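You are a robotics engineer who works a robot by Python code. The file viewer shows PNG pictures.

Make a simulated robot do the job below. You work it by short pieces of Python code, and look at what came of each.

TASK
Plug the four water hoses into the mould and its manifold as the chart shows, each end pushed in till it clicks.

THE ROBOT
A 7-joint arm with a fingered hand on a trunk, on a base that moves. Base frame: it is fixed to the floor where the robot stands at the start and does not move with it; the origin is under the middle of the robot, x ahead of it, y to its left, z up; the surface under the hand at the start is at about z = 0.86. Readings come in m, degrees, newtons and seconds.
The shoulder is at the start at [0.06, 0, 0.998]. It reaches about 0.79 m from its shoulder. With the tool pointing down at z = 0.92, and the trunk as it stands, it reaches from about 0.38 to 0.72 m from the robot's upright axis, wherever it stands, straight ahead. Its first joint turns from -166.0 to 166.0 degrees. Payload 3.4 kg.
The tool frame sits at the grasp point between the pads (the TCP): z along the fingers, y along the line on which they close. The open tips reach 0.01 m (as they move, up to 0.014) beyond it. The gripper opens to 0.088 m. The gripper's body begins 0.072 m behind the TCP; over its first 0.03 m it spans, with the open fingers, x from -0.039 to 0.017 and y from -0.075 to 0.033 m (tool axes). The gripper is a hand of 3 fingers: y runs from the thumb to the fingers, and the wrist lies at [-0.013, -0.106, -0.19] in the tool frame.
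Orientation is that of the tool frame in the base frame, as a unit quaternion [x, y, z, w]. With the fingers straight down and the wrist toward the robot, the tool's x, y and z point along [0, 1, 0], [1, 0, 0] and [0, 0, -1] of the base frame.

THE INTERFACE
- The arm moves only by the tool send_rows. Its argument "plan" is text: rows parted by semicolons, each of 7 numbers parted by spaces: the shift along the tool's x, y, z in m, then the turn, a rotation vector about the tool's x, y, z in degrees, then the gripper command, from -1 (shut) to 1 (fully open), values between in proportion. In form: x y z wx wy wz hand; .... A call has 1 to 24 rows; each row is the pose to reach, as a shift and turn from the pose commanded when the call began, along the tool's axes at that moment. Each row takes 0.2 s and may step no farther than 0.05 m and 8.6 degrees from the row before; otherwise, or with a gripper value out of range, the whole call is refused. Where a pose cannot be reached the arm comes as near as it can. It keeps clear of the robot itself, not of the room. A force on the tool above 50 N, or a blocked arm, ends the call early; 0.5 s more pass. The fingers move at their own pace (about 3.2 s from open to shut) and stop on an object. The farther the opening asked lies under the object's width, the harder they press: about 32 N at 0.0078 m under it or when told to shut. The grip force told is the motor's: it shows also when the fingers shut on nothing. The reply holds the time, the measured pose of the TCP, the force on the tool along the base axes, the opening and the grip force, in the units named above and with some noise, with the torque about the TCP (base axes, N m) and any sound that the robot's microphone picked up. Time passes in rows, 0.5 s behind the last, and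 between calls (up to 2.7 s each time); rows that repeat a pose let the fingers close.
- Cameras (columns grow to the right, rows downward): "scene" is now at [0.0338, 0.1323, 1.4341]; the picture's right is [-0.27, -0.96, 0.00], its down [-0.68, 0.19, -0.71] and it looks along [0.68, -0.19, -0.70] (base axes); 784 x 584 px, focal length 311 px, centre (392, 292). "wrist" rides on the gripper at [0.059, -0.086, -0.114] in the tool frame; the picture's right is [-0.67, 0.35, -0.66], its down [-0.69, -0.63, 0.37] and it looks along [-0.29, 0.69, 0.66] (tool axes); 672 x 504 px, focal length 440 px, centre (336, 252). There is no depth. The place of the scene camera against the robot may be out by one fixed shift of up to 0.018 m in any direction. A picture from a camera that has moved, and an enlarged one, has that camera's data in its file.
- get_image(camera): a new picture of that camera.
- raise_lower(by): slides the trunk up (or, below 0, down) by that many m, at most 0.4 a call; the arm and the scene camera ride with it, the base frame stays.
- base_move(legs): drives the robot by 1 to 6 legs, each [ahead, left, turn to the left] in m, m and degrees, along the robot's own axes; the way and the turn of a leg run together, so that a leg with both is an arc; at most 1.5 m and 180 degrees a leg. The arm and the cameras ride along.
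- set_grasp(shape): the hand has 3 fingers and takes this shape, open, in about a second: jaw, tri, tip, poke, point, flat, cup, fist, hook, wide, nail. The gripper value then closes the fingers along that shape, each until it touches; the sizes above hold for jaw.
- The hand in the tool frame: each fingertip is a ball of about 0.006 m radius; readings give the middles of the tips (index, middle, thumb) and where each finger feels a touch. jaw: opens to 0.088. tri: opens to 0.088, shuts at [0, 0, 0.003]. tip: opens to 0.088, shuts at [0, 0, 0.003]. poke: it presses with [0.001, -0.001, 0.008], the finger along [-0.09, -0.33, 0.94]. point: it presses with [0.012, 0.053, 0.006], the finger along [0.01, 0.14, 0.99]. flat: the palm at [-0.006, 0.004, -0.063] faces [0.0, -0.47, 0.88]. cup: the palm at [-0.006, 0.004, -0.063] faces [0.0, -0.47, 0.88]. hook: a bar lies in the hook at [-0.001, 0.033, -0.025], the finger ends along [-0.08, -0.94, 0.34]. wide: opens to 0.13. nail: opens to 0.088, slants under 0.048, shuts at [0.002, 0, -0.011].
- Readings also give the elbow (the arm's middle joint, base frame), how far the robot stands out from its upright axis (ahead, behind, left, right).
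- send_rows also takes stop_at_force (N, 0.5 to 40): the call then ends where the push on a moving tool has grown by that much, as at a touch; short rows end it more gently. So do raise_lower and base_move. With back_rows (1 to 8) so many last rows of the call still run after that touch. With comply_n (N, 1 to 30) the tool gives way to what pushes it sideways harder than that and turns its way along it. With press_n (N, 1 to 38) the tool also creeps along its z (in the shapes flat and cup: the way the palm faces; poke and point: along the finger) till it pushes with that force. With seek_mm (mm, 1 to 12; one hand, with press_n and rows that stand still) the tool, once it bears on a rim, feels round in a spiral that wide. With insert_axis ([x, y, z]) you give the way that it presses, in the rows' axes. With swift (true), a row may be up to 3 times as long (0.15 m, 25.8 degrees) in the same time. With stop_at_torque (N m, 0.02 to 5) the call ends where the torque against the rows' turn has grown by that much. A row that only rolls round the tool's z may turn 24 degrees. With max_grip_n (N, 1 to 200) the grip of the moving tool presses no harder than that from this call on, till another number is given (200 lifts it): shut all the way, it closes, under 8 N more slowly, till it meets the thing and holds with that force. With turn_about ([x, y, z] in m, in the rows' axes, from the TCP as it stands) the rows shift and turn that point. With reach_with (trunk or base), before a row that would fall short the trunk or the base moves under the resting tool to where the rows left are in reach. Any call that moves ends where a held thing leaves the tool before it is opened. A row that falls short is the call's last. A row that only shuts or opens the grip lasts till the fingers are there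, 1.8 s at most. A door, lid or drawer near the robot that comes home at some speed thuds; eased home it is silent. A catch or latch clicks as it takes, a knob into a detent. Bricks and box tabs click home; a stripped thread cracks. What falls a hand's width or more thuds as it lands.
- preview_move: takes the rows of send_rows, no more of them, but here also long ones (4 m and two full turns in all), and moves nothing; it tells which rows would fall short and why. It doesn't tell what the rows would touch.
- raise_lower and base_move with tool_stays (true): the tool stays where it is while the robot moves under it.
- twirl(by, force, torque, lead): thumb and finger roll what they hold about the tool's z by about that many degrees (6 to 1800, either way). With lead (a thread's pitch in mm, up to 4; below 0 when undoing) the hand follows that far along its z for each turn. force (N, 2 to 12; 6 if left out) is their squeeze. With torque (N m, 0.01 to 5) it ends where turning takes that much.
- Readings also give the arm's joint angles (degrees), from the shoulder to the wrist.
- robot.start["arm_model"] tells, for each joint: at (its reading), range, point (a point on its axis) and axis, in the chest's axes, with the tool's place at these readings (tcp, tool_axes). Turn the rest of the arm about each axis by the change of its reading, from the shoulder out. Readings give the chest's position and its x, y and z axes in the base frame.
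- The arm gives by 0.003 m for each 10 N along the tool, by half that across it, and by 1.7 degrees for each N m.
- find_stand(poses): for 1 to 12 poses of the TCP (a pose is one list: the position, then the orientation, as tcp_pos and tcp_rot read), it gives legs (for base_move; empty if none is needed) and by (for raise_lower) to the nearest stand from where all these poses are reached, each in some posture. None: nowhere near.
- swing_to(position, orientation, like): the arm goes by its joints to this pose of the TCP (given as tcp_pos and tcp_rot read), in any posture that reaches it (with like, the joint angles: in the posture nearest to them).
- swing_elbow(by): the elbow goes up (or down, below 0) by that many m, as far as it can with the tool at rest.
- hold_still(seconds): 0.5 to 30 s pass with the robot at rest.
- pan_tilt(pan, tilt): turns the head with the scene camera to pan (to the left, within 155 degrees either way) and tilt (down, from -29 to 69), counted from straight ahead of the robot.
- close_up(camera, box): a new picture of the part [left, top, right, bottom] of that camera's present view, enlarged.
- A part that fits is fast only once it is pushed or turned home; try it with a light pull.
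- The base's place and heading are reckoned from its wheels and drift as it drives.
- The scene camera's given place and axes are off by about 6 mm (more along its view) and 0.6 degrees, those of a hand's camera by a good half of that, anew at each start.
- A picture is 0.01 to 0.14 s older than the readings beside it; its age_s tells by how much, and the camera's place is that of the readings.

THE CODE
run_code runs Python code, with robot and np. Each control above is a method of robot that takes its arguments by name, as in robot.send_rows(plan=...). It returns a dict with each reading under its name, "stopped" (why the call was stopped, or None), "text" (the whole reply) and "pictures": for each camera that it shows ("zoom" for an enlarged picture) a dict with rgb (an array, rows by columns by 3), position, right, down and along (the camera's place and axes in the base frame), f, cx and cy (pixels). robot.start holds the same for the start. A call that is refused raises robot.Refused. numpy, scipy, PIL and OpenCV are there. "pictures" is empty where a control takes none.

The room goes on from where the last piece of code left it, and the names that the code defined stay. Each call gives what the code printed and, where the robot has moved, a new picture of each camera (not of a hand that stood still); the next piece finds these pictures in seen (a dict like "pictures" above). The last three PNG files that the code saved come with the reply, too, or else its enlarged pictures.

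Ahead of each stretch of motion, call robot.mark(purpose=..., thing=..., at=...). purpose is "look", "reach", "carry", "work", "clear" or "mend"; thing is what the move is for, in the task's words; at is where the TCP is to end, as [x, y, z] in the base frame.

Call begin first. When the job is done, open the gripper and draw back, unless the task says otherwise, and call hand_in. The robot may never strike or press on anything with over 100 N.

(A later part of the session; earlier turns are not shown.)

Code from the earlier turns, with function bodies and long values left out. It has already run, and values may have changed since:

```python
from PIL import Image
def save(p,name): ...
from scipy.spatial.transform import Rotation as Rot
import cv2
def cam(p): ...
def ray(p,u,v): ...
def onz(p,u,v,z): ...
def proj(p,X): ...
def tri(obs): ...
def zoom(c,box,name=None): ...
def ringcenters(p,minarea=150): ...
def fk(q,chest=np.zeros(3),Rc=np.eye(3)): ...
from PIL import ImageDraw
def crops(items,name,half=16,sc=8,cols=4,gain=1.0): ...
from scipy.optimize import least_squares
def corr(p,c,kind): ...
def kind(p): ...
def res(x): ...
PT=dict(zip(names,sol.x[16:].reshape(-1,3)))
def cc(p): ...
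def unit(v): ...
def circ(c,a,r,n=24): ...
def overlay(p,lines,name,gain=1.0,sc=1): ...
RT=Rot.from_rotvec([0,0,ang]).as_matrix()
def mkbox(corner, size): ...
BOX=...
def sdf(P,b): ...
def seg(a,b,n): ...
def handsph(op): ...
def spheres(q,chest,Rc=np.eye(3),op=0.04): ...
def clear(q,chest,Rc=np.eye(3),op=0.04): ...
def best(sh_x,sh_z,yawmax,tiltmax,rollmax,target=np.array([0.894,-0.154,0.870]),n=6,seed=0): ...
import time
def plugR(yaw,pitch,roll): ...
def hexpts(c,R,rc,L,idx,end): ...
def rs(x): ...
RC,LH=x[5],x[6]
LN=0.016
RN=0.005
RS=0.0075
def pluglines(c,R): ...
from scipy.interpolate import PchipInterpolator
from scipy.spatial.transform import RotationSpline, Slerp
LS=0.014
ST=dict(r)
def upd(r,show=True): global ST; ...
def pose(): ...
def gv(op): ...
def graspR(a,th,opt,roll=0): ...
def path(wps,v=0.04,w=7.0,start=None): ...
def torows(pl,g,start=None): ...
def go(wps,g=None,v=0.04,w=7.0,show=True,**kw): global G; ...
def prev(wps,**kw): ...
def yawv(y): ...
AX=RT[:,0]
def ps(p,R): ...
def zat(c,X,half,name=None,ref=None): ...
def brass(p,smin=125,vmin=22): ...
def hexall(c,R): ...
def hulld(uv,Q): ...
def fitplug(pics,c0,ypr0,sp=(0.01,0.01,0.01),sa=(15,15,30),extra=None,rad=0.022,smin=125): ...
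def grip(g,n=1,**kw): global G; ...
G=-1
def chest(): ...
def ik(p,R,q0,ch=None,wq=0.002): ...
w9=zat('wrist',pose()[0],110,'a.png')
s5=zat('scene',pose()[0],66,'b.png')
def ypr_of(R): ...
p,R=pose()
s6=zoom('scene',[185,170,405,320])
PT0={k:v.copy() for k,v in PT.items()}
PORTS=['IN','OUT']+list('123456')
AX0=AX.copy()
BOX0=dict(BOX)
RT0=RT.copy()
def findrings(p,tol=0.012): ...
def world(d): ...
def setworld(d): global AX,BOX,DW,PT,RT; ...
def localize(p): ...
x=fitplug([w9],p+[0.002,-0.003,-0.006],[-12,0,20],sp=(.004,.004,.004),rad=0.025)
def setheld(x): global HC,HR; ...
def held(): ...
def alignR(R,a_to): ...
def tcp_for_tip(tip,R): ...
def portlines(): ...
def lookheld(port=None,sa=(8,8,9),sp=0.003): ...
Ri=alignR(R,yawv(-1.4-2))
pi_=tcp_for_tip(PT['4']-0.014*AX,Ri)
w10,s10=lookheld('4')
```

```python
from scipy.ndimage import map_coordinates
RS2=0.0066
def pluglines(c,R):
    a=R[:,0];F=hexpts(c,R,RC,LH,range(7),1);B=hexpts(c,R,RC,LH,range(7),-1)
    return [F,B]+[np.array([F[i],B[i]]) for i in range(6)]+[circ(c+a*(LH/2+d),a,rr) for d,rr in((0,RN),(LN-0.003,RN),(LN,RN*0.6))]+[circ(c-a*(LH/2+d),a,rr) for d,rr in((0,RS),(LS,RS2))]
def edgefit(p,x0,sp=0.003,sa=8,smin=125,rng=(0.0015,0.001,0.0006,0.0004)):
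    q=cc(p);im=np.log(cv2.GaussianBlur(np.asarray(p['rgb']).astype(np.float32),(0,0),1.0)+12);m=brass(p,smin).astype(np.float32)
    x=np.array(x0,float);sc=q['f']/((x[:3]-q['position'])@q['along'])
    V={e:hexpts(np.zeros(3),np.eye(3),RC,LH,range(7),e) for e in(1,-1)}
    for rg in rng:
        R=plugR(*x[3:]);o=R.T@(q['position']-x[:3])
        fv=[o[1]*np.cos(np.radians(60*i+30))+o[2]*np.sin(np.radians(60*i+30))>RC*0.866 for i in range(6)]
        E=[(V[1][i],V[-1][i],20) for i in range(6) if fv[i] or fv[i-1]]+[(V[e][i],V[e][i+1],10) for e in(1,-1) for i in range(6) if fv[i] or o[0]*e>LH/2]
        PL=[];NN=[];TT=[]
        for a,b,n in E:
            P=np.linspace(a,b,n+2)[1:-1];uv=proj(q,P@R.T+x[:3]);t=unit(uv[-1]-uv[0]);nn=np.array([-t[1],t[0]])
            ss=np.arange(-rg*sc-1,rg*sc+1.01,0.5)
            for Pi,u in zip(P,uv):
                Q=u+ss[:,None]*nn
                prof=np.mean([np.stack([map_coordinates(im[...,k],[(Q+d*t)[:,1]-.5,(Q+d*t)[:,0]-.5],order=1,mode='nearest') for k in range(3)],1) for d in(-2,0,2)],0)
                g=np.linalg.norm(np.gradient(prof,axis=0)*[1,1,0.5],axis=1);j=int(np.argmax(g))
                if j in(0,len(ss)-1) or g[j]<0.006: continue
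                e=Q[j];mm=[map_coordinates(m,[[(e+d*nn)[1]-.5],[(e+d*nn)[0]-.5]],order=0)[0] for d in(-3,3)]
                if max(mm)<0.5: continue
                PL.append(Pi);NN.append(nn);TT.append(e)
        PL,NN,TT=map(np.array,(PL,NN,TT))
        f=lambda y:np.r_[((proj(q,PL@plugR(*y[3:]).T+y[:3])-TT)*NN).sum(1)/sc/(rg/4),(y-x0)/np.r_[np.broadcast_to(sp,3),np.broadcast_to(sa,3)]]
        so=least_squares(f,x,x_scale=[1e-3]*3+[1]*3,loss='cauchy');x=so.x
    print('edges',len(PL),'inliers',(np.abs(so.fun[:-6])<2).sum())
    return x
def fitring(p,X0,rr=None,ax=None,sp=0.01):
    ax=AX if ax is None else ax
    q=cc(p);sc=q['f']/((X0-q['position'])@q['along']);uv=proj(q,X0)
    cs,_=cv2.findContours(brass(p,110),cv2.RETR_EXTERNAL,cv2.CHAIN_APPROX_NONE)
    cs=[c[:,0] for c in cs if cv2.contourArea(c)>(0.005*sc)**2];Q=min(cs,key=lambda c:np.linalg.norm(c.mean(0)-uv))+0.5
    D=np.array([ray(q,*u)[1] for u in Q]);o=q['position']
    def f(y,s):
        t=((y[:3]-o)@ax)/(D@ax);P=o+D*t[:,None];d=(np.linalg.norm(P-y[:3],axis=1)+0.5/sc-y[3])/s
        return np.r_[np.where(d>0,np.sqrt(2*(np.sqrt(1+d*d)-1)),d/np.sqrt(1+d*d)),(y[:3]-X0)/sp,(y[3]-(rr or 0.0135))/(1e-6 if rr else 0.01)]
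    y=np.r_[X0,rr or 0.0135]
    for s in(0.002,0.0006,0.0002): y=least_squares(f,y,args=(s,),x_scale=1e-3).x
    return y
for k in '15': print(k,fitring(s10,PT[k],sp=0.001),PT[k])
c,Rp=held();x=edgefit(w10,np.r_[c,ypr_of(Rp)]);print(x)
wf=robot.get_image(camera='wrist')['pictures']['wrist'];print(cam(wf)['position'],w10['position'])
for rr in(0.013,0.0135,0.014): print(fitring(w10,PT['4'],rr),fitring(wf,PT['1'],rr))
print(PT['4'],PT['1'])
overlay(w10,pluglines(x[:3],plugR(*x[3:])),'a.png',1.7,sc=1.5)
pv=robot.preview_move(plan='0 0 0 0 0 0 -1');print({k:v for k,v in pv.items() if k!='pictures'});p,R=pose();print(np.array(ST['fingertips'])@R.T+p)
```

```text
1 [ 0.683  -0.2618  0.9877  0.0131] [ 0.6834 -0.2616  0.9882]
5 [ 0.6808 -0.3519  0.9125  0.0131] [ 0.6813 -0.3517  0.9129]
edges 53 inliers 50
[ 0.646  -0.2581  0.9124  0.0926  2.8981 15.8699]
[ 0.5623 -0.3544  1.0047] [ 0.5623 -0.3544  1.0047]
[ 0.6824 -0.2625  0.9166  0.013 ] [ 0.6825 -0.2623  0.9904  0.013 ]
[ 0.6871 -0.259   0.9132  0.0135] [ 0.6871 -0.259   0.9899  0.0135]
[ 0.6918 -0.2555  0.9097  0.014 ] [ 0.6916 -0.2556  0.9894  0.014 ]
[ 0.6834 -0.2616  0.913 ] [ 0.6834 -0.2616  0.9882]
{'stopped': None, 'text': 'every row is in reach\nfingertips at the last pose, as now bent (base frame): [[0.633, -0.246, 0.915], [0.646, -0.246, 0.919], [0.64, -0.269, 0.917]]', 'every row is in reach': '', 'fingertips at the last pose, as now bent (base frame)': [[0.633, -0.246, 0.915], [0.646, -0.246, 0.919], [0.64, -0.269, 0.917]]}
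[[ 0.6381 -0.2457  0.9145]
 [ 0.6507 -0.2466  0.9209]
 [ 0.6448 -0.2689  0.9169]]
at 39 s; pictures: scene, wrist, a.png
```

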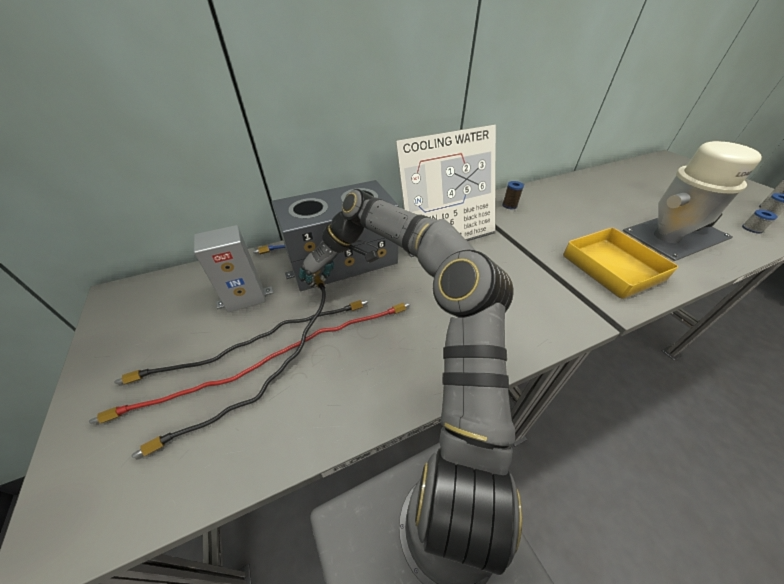

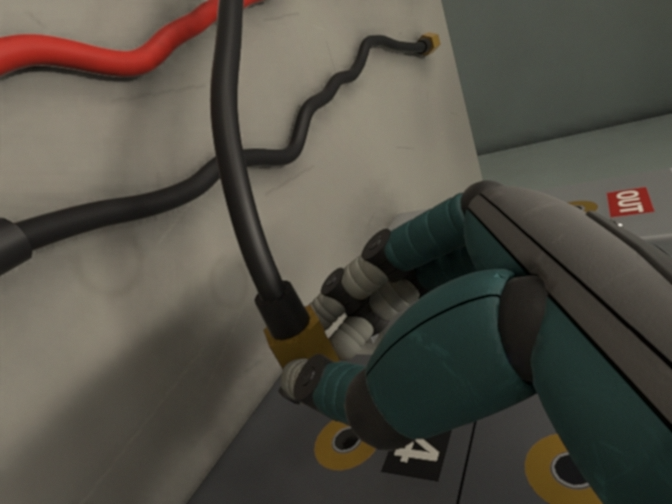

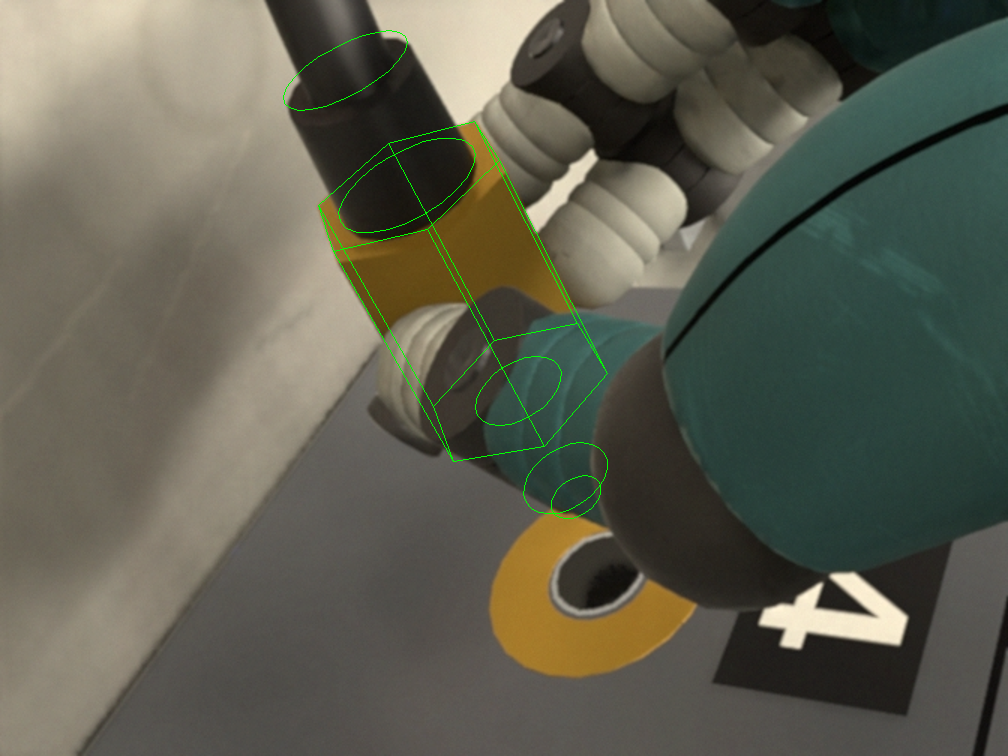

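```python
def edgefit(p,x0,sp=0.003,sa=8,smin=125,rng=(0.0015,0.001,0.0007,0.0005),dbg=None):
    q=cc(p);im=cv2.GaussianBlur(np.asarray(p['rgb']).astype(np.float32),(0,0),1.3);m=brass(p,smin).astype(np.float32)
    x0=np.array(x0,float);x=x0.copy();sc=q['f']/((x[:3]-q['position'])@q['along'])
    V={e:hexpts(np.zeros(3),np.eye(3),RC,LH,range(7),e) for e in(1,-1)}
    for rg in rng:
        R=plugR(*x[3:]);o=R.T@(q['position']-x[:3])
        fv=[o[1]*np.cos(np.radians(60*i+30))+o[2]*np.sin(np.radians(60*i+30))>RC*0.866 for i in range(6)]
        E=[(V[1][i],V[-1][i],30,fv[i] and fv[i-1]) for i in range(6) if fv[i] or fv[i-1]]+[(V[e][i],V[e][i+1],14,fv[i] and o[0]*e>LH/2) for e in(1,-1) for i in range(6) if fv[i] or o[0]*e>LH/2]
        PL=[];NN=[];TT=[]
        for a,b,n,inner in E:
            P=np.linspace(a,b,n+2)[1:-1];uv=proj(q,P@R.T+x[:3]);t=unit(uv[-1]-uv[0]);nn=np.array([-t[1],t[0]])
            ss=np.arange(-rg*sc-1,rg*sc+1.01,0.5)
            for Pi,u in zip(P,uv):
                Q=u+ss[:,None]*nn
                prof=np.mean([np.stack([map_coordinates(im[...,k],[(Q+d*t)[:,1]-.5,(Q+d*t)[:,0]-.5],order=1,mode='nearest') for k in range(3)],1) for d in(-2,0,2)],0)
                g=np.linalg.norm(np.gradient(prof,axis=0),axis=1)
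                mm=sum(map_coordinates(m,[(Q+d*nn)[:,1]-.5,(Q+d*nn)[:,0]-.5],order=0) for d in(-4,4))
                ok=(mm==(2 if inner else 1))&np.r_[False,(g[1:-1]>=g[:-2])&(g[1:-1]>=g[2:]),False]&(g>0.45)
                if not ok.any(): continue
                j=int(np.argmax(g*ok));PL.append(Pi);NN.append(nn);TT.append(Q[j])
        PL,NN,TT=map(np.array,(PL,NN,TT))
        S=np.array([1e-3]*3+[1]*3)
        def f(d):
            y=x0+d*S;e=((proj(q,PL@plugR(*y[3:]).T+y[:3])-TT)*NN).sum(1)/sc/(rg/4)
            return np.r_[np.sign(e)*np.sqrt(np.log1p(e*e)),(y-x0)/np.r_[np.broadcast_to(sp,3),np.broadcast_to(sa,3)]]
        so=least_squares(f,(x-x0)/S);x=x0+so.x*S
    print('edges',len(PL),'inliers',(np.abs(so.fun[:-6])<1.2).sum(),'sd',np.sqrt(np.diag(np.linalg.inv(so.jac.T@so.jac))).round(1))
    if dbg:
        overlay(p,pluglines(x[:3],plugR(*x[3:])),dbg,2.0,sc=1.5);I=Image.open(dbg);d=ImageDraw.Draw(I)
        for u in TT*1.5: d.ellipse([u[0]-1,u[1]-1,u[0]+1,u[1]+1],fill=(255,0,0))
        I.save(dbg)
    return x
w11=zat('wrist',c-0.006*AX,75);overlay(w11,[],'b.png',2.5,sc=1.5)
x=edgefit(w11,np.r_[c,ypr_of(Rp)],dbg='a.png');print(x)
x_=edgefit(w10,np.r_[c,ypr_of(Rp)]);print(x_)
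KEY='fingertips at the last pose, as now bent (base frame)'
for pl in('1 0 0 0 0 0 -1','0 0 -1 0 0 0 -1'): print(robot.preview_move(plan=pl)['text'])
```

```text
edges 80 inliers 77 sd [0.1 0.2 0.2 0.3 0.3 0.4]
[ 0.6455 -0.2585  0.9127  4.8094 -1.9176 15.9663]
edges 85 inliers 81 sd [0.1 0.2 0.2 0.3 0.3 0.4]
[ 0.6457 -0.2581  0.9124  5.052  -2.0821 15.8819]
would fall short: row 1 (row 1: joint 4 at its end (1 is at the shoulder); short by 0.675 m and 0.0 degrees; the last pose is in reach with the trunk moved by -0.05 m; with reach_with the robot looks for a place from which the rows are in reach)
fingertips at the last pose, as now bent (base frame): [[-0.295, -0.388, 0.571], [-0.283, -0.388, 0.576], [-0.288, -0.411, 0.574]]
would fall short: row 1 (row 1: joint 6 at its end (1 is at the shoulder); short by 0.666 m and 0.0 degrees; no clear posture reaches the last pose from here; with reach_with the robot looks for a place from which the rows are in reach)
fingertips at the last pose, as now bent (base frame): [[0.294, -0.298, 1.854], [0.306, -0.298, 1.858], [0.301, -0.321, 1.856]]
at 39 s; pictures: scene, wrist, b.png, a.png
```

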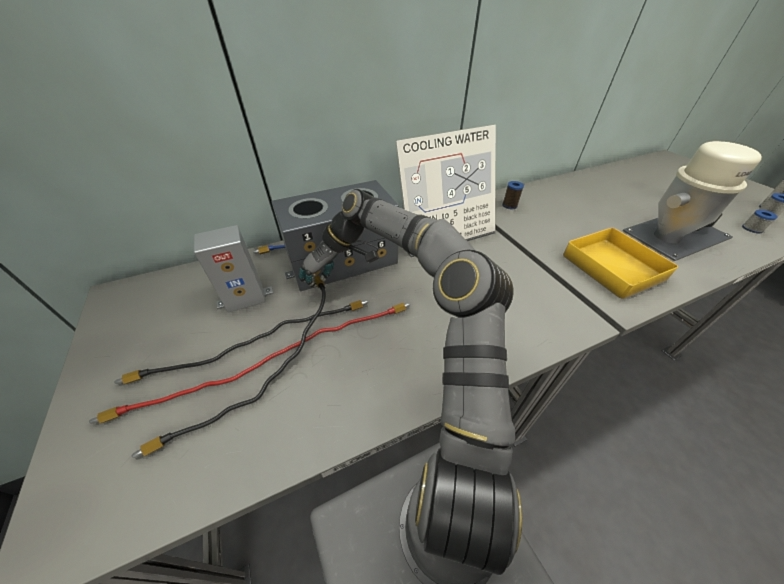

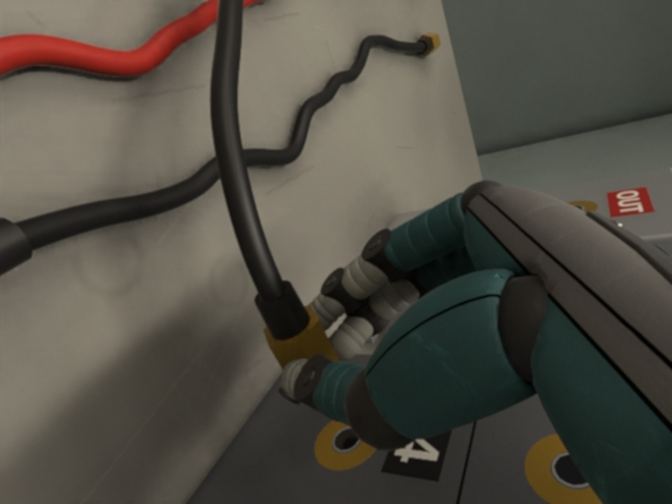

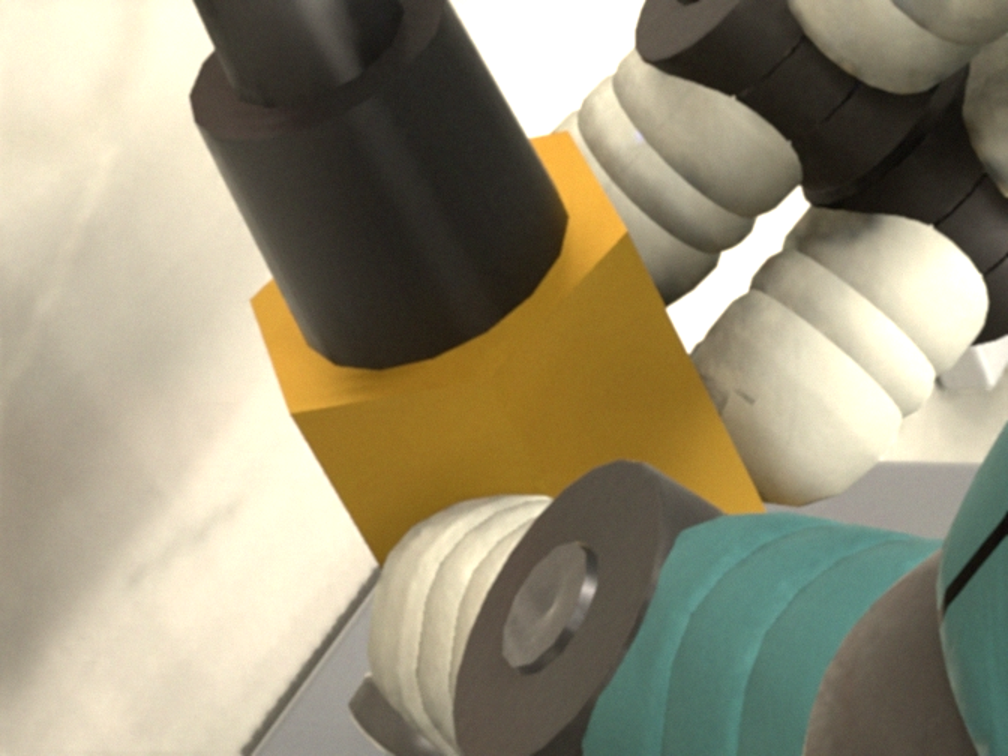

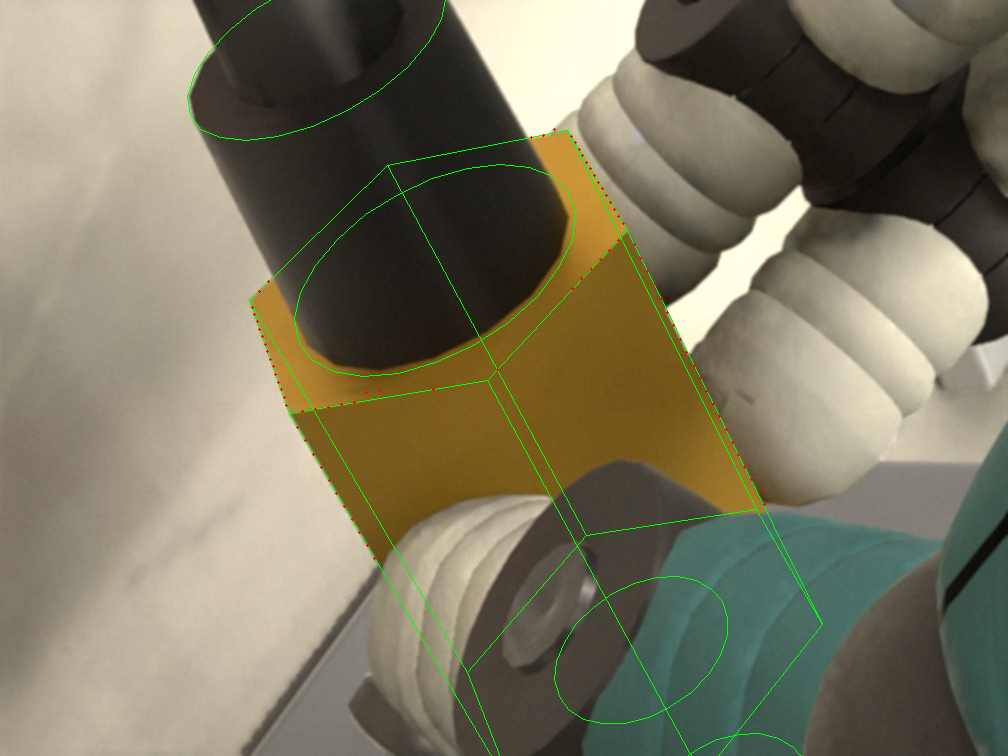

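```python
def cmdpose():
    f=lambda s:np.array(robot.preview_move(plan=s+' 0 0 0 %.3f'%G)[KEY]).mean(0)
    a,b,c_,d=f('1 0 0'),f('-1 0 0'),f('0 0 1'),f('0 0 -1')
    X=unit(a-b);Z=unit(c_-d);u,_,vt=np.linalg.svd(np.array([X,np.cross(Z,X),Z]).T);R=u@vt
    return (a+b+c_+d)/4-R@np.mean(ST['fingertips'],0),R
def path(wps,v=0.04,w=7.0,start=None):
    p0,R0=start or pose();P=[p0]+[np.array(a,float) for a,b in wps];Rs=[R0]
    for a,b in wps: Rs.append(Rs[-1] if b is None else b)
    Rr=Rot.from_matrix(Rs)
    d=[max(np.linalg.norm(P[i+1]-P[i])/v,np.degrees((Rr[i].inv()*Rr[i+1]).magnitude())/w,0.05) for i in range(len(wps))]
    s=np.r_[0,np.cumsum(d)];fp=PchipInterpolator(s,np.array(P));fr=Slerp(s,Rr)
    n=max(1,int(np.ceil(s[-1]+(2 if v>0.012 else 0.5))))
    while True:
        wt=np.ones(n)
        if v>0.012: wt=np.minimum(wt,np.minimum((np.arange(n)+1)*0.4,0.12+np.arange(n)[::-1]*0.3))
        elif n>2: wt[0]=wt[-1]=0.6
        t=np.minimum(np.cumsum(wt)/wt.sum()*s[-1],s[-1]);PP=fp(np.r_[0,t]);RR=fr(np.r_[0,t])
        if np.linalg.norm(np.diff(PP,axis=0),axis=1).max()<0.0495 and np.degrees((RR[:-1].inv()*RR[1:]).magnitude()).max()<8.3: break
        n+=1
    return list(zip(PP[1:],RR[1:].as_matrix()))
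def go(wps,g=None,v=0.04,w=7.0,show=True,hold=0,**kw):
    global G
    if g is not None: G=g
    st=cmdpose();pl=path(wps,v,w,st);pl+=[pl[-1]]*hold
    while pl:
        part,pl=pl[:24],pl[24:]
        r=upd(robot.send_rows(plan=torows(part,G,st),**kw),show and (not pl));st=part[-1]
        if r['stopped']:
            print('STOPPED',r['stopped']);break
    return r
def lookheld(port=None,sa=(8,8,9),sp=0.003):
    c,Rp=held()
    w=zat('wrist',c+0.012*Rp[:,0],140)
    x=fitplug([w],c,ypr_of(Rp),sp=(sp,)*3,sa=sa,rad=0.018);x=edgefit(w,x);setheld(x)
    c,Rp=held();tip=c+Rp[:,0]*(LH/2+LN)
    print('plug',x,'in tool',HC,HR[:,0])
    if port: print('tip-port (along,left,up) mm',(RT.T@(tip-PT[port])*1000).round(1))
    overlay(w,pluglines(c,Rp)+portlines(),'a.png',1.7,sc=1.5)
    s=zat('scene',c,66);overlay(s,[],'b.png',1.4)
    return w,s
def portlines(): return [circ(PT[k],AX,rr) for k in PORTS for rr in(0.005,0.013)]
for k in PORTS: PT[k]=PT[k]+[0.0009,0.0005,0.002]
setheld((x+x_)/2);p,R=pose();t=time.time();print(cmdpose(),time.time()-t)
Ri=alignR(R,AX);pi_=tcp_for_tip(PT['4']-0.005*AX,Ri);print(pi_)
r=go([(pi_,Ri)],v=0.004,w=3)
w10,s10=lookheld('4');print(fitring(w10,PT['4'],0.0132))
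```

```text
(array([ 0.6386, -0.2562,  0.9189]), array([[-0.9285, -0.1506,  0.3394],
       [-0.1415,  0.9886,  0.0517],
       [-0.3433, -0.0001, -0.9392]])) 3.9773049354553223
[ 0.6472 -0.2575  0.9218]
time: 39.8 | tcp_pos: [0.6485, -0.258, 0.9216] | tcp_rot: [-0.022, 0.981, 0.001, 0.191] | force: [-0.8, -0.6, -0.6] | wrist_torque: [-0.04, 0.0, 0.0] | gripper_width: 0.0092 | grip_force: 31.8 | fingertips: [[0.0054, 0.0108, 0.0026], [-0.0085, 0.0094, 0.0028], [0.0, -0.0125, 0.0016]] | touch: [[0.0057, 0.008, 0.0032], [-0.0109, 0.0082, 0.0084], [0.0, -0.0107, 0.0027]] | joint angles: [-138.3, -52.8, -121.6, 71.2, -4.6, 56.5, -102.1] | elbow: [0.2867, -0.4167, 1.1405] | joints allow a turn about the tool's z of: [210.0, -40.0] | robot x, y, heading: [0.0465, -0.2923, 0.2] | chest position: [0.0459, -0.2926, 0.9978]
edges 94 inliers 93 sd [0.1 0.2 0.2 0.3 0.3 0.3]
plug [ 0.6516 -0.2597  0.9147  1.1373 -0.3558 15.0403] in tool [-0.0002 -0.0018  0.0075] [-0.9243 -0.0237  0.3808]
tip-port (along,left,up) mm [-2.9  1.9 -0.4]
[ 0.6834 -0.2615  0.915   0.0132]
at 40 s; pictures: scene, wrist, a.png, b.png
```

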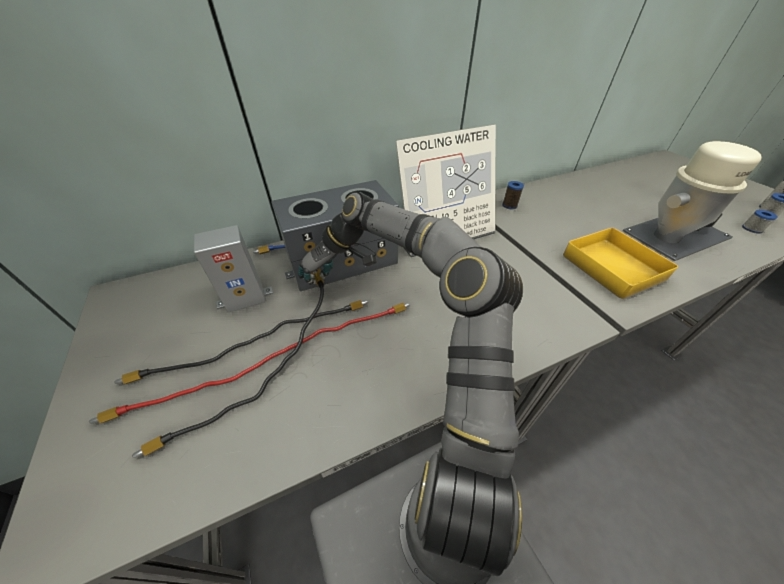

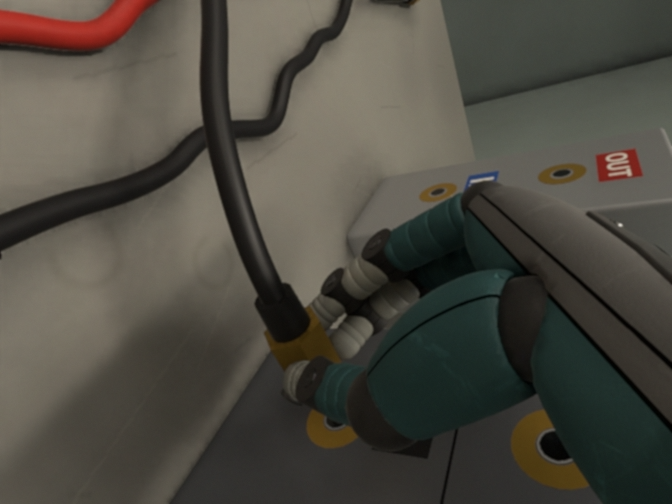

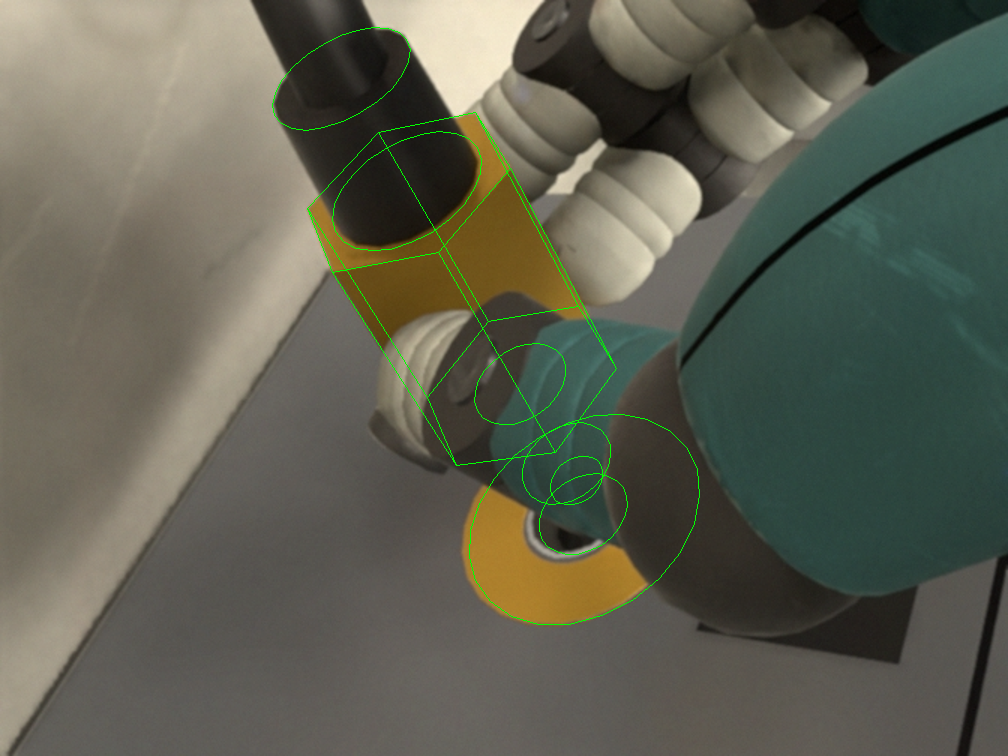

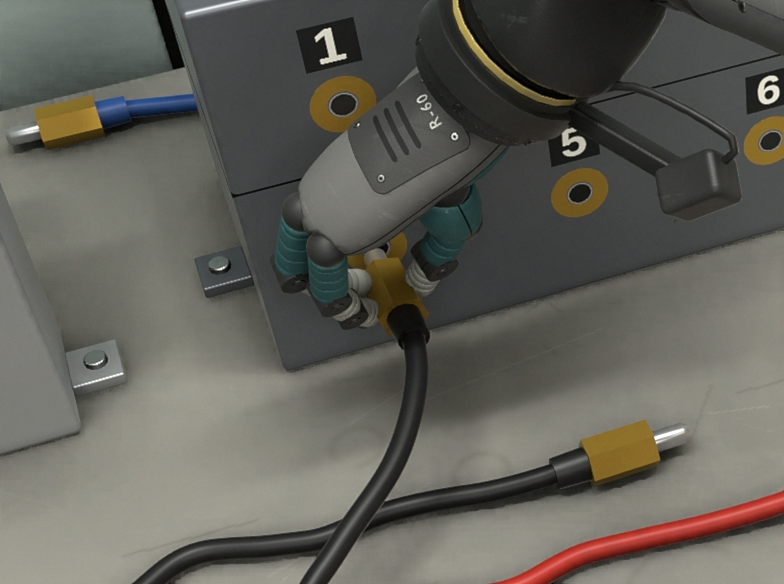

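```python
robot.mark(purpose='work',thing='push black hose end into port 4',at=(PT['4']-0.017*AX+[0,0,0.007]).tolist())
p,R=pose();P4=np.array([0.6837,-0.2614,0.915]);Ri=alignR(R,AX)
r=go([(tcp_for_tip(P4-0.002*AX,Ri),Ri),(tcp_for_tip(P4+0.016*AX,Ri),Ri)],v=0.002,w=1.5,stop_at_force=7)
w10,s10=lookheld('4')
```

```text
time: 42.7 | tcp_pos: [0.6626, -0.2588, 0.9228] | tcp_rot: [0.0, 0.982, -0.003, 0.191] | force: [-1.5, 2.5, -0.7] | wrist_torque: [0.0, 0.03, 0.01] | gripper_width: 0.0091 | grip_force: 32.2 | fingertips: [[0.0054, 0.0108, 0.0026], [-0.0085, 0.0094, 0.0028], [0.0009, -0.013, 0.0016]] | touch: [[0.0063, 0.0078, 0.0027], [-0.0102, 0.0068, 0.0077], [0.0026, -0.0109, 0.0022]] | joint angles: [-140.6, -54.0, -122.6, 67.9, -5.8, 56.1, -99.5] | elbow: [0.2955, -0.4133, 1.1361] | joints allow a turn about the tool's z of: [200.0, -40.0] | robot x, y, heading: [0.0466, -0.2923, 0.2] | chest position: [0.0459, -0.2924, 0.9978] | stopped in row 12: the force on the tool changed by as much as was asked; the commanded pose now lies on the row's line, as far along as the tool got
STOPPED stopped in row 12: the force on the tool changed by as much as was asked; the commanded pose now lies on the row's line, as far along as the tool got
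edges 95 inliers 93 sd [0.2 0.2 0.2 0.3 0.3 0.2]
plug [ 0.664  -0.2603  0.9161 -2.7264 -0.7988 15.5377] in tool [ 0.0012 -0.0014  0.0068] [-0.9207 -0.0463  0.3876]
tip-port (along,left,up) mm [ 9.6 -0.4  0.7]
at 43 s; pictures: scene, wrist, a.png, b.png
```

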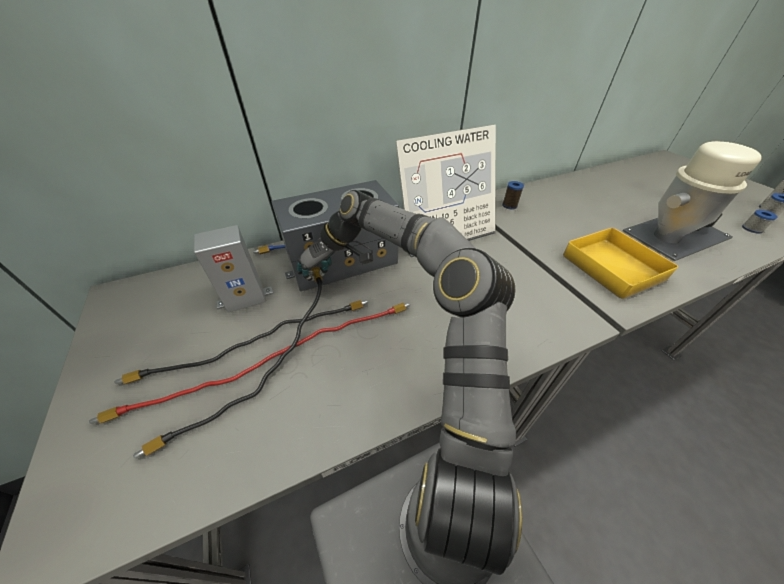

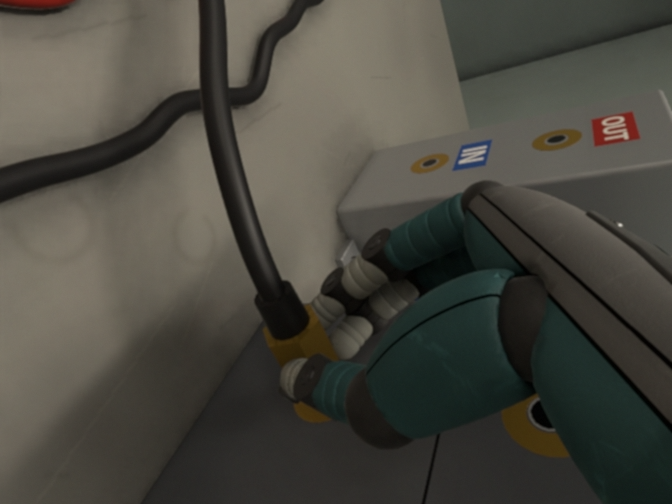

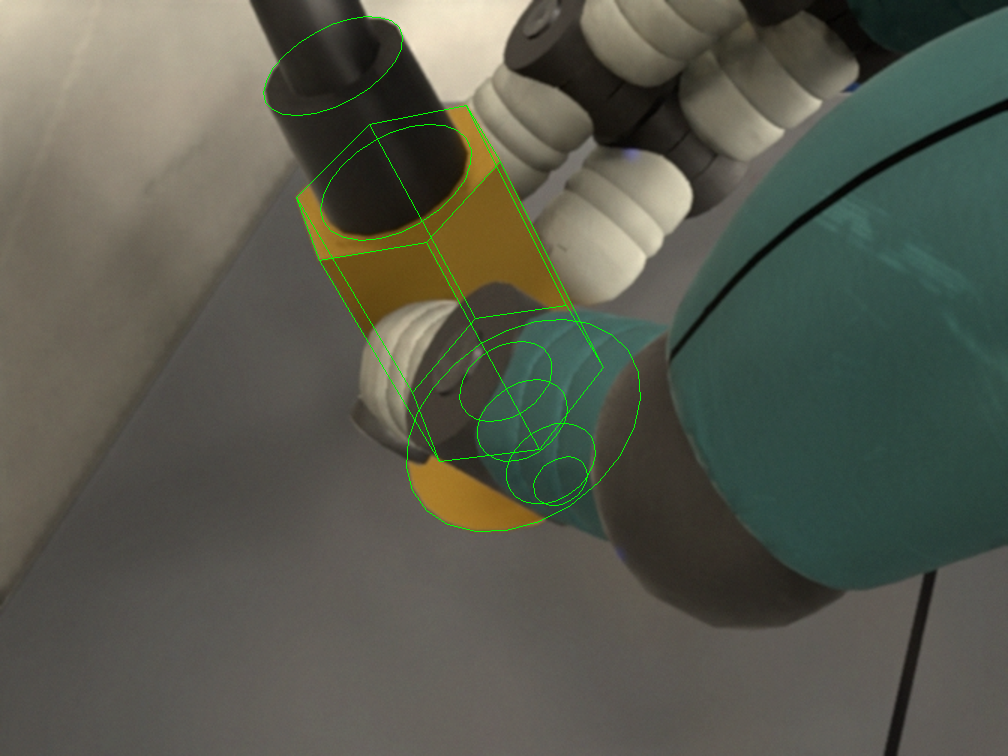

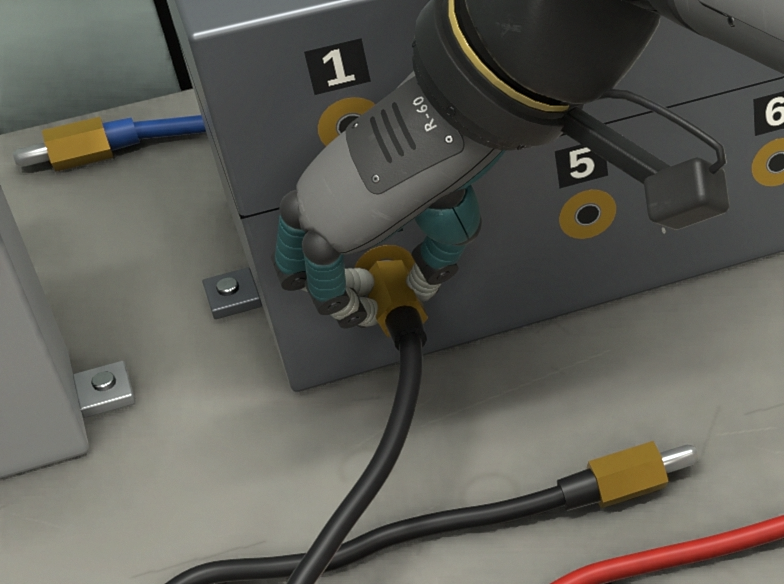

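```python
p,R=pose()
r=go([(p+0.013*AX+[0,0.0003,-0.0005],None)],v=0.002,stop_at_force=22)
w10,s10=lookheld('4')
```

```text
time: 44.9 | tcp_pos: [0.6693, -0.2576, 0.9228] | tcp_rot: [-0.004, 0.982, -0.003, 0.187] | force: [-21.8, -1.0, 0.2] | wrist_torque: [-0.04, 0.03, 0.18] | gripper_width: 0.0102 | grip_force: 32.2 | fingertips: [[0.0049, 0.0107, 0.0027], [-0.0076, 0.0092, 0.003], [0.0065, -0.0134, 0.0016]] | touch: [[0.0051, 0.008, 0.0028], [-0.007, 0.007, 0.008], [0.0064, -0.0097, 0.0021]] | joint angles: [-142.9, -57.7, -120.9, 62.2, -9.9, 59.2, -97.7] | elbow: [0.3078, -0.4068, 1.1225] | joints allow a turn about the tool's z of: [190.0, -30.0] | robot x, y, heading: [0.0464, -0.2924, 0.2] | chest position: [0.0421, -0.2932, 0.998]
edges 65 inliers 41 sd [0.3 0.2 0.2 0.3 0.3 0.5]
plug [  0.6547  -0.2722   0.9268 -12.9231   2.0829  14.4597] in tool [ 0.0123 -0.0146 -0.009 ] [-0.9172 -0.2303  0.3252]
tip-port (along,left,up) mm [ -0.1 -17.9  12.9]
at 45 s; pictures: scene, wrist, a.png, b.png
```

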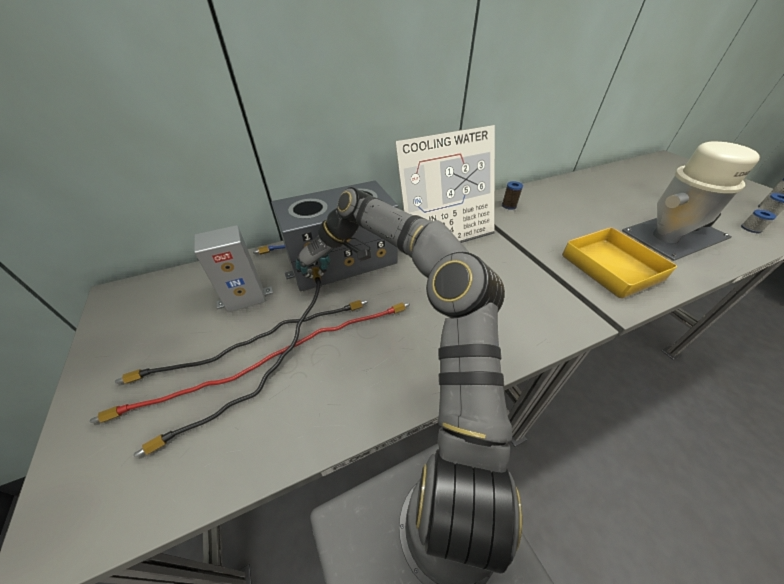

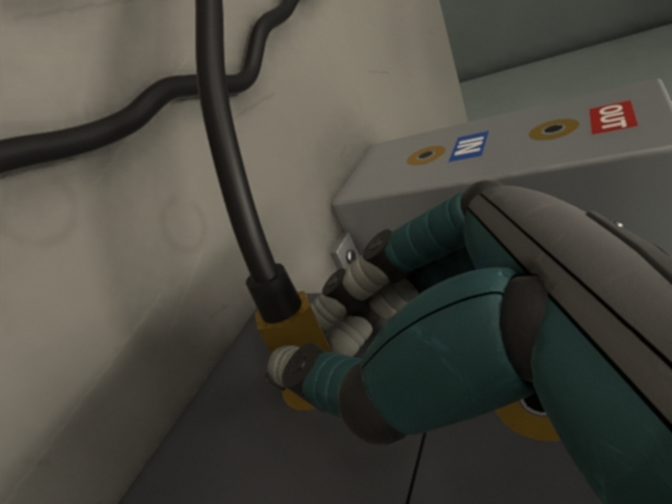

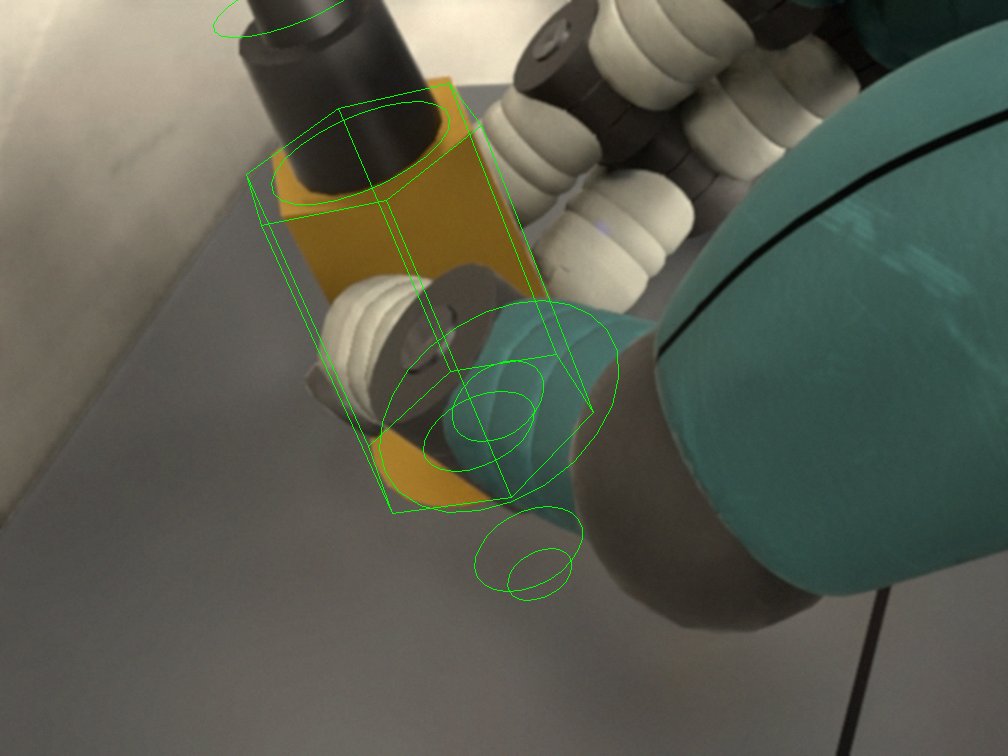

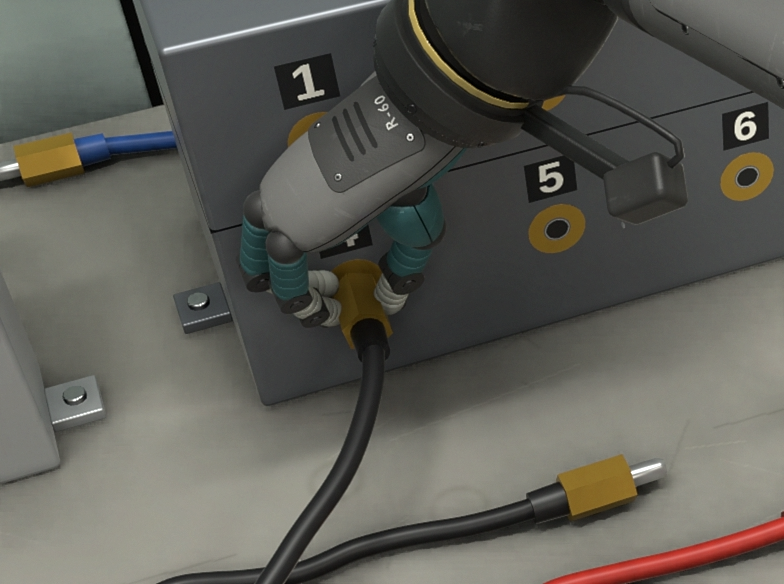

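```python
print(r['text'])
def depthfit(w,port,roll,ds=(-0.020,-0.018,-0.016,-0.014)):
    for d in ds:
        x=edgefit(w,np.r_[PT[port]+d*AX,-1.4,0,roll],sa=3,sp=0.002);print(d,(RT.T@(x[:3]-PT[port])*1000).round(1),x[3:])
    return x
x=depthfit(w10,'4',15,(-0.020,-0.016,-0.018));setheld(x);print(HC)
overlay(w10,pluglines(x[:3],plugR(*x[3:]))+portlines(),'a.png',1.7,sc=1.5)
```

```text
time: 44.9
tcp_pos: [0.6693, -0.2576, 0.9228]
tcp_rot: [-0.004, 0.982, -0.003, 0.187]
force: [-21.8, -1.0, 0.2]
wrist_torque: [-0.04, 0.03, 0.18]
gripper_width: 0.0102
grip_force: 32.2
shape: jaw
fingertips: [[0.0049, 0.0107, 0.0027], [-0.0076, 0.0092, 0.003], [0.0065, -0.0134, 0.0016]]
touch: [[0.0051, 0.008, 0.0028], [-0.007, 0.007, 0.008], [0.0064, -0.0097, 0.0021]]
joint angles: [-142.9, -57.7, -120.9, 62.2, -9.9, 59.2, -97.7]
elbow: [0.3078, -0.4068, 1.1225]
joints allow a turn about the tool's z of: [190.0, -30.0]
trunk travel left (down, up): [-0.471, 0.119]
robot x, y, heading: [0.0464, -0.2924, 0.2]
stands out: [0.641, 0.252, 0.25, 0.251]
chest position: [0.0421, -0.2932, 0.998]
chest axes: [[1.0, 0.0006, 0.0027], [-0.0006, 1.0, -0.0001], [-0.0027, 0.0001, 1.0]]
head pan, tilt: [-25.0, 45.0]
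edges 92 inliers 81 sd [0.2 0.3 0.3 0.3 0.3 0.3]
-0.02 [-19.2   1.5  -0.2] [-5.1044 -1.4581 19.9734]
edges 56 inliers 44 sd [0.2 0.2 0.2 1.  1.1 0.6]
-0.016 [-16.8   0.6  -0. ] [-6.0025  0.6415 13.1834]
edges 91 inliers 81 sd [0.2 0.3 0.3 0.3 0.3 0.3]
-0.018 [-19.2   1.4  -0.2] [-5.1773 -1.4427 19.9269]
[ 0.0068 -0.0015  0.0059]
at 45 s; pictures: a.png
```

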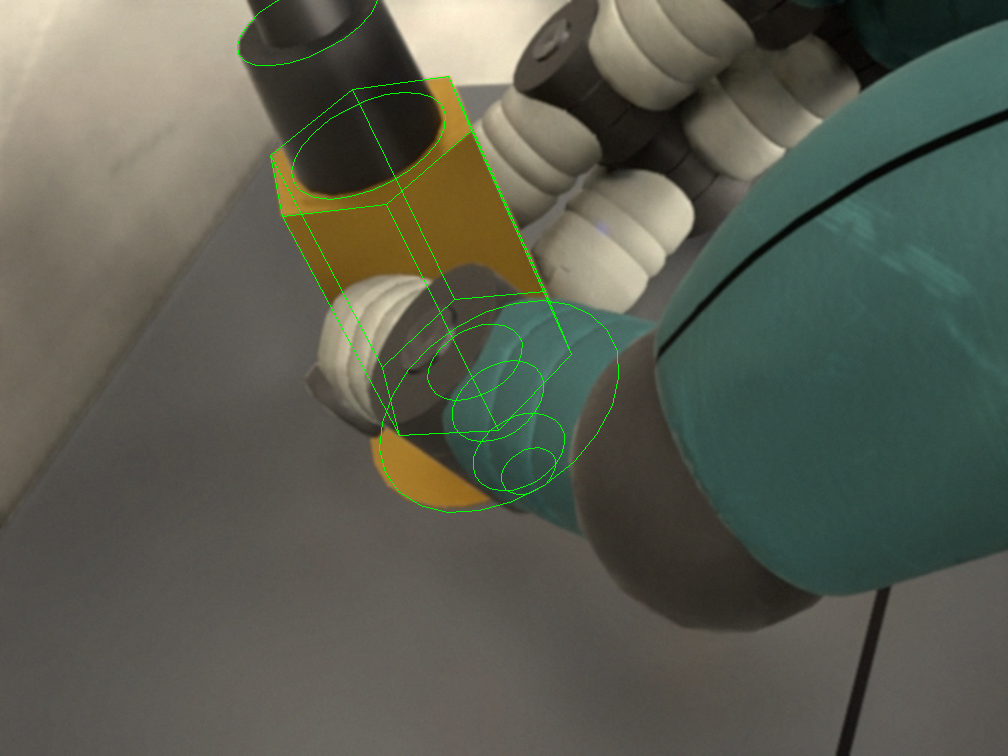

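```python
robot.mark(purpose='mend',thing='grip behind the hex of the black hose end in port 4',at=[0.646,-0.259,0.918])
p,R=pose();st=cmdpose();print(st[0])
G=gv(0.026)
pb=np.array([0.646,-0.2592,0.918])
pl=[(p+0.001*AX,st[1]),(p-0.001*AX,st[1]),(p-0.002*AX,st[1]),(p-0.003*AX,st[1])]+[(p-0.003*AX+(pb-p+0.003*AX)*t,st[1]) for t in(0.3,0.65,0.9,1)]
r=upd(robot.send_rows(plan=torows(pl,G,st)))
w10=zat('wrist',PT['4']-0.02*AX,140);x=depthfit(w10,'4',18,(-0.019,));overlay(w10,pluglines(x[:3],plugR(*x[3:]))+portlines(),'a.png',1.7,sc=1.5)
s10=zat('scene',PT['4']-0.02*AX,66,'b.png')
```

```text
[ 0.6758 -0.2588  0.9224]
time: 47.1 | tcp_pos: [0.6474, -0.2608, 0.9181] | tcp_rot: [0.0, 0.981, -0.004, 0.192] | force: [0.1, -0.4, 0.7] | wrist_torque: [-0.01, 0.02, -0.01] | gripper_width: 0.026 | grip_force: 0.1 | fingertips: [[0.0049, 0.0194, 0.0038], [-0.009, 0.0188, 0.003], [0.0, -0.0207, 0.0018]] | joint angles: [-135.7, -53.8, -118.0, 73.9, -9.0, 53.7, -97.9] | elbow: [0.2826, -0.4234, 1.1387] | joints allow a turn about the tool's z of: [210.0, -50.0] | robot x, y, heading: [0.0464, -0.2923, 0.2] | chest position: [0.0444, -0.2914, 0.9987]
edges 83 inliers 79 sd [0.3 0.3 0.3 0.4 0.3 0.2]
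-0.019 [-19.9  -0.2   0.4] [-3.5496  0.4105 21.3238]
at 47 s; pictures: scene, wrist, a.png, b.png
```

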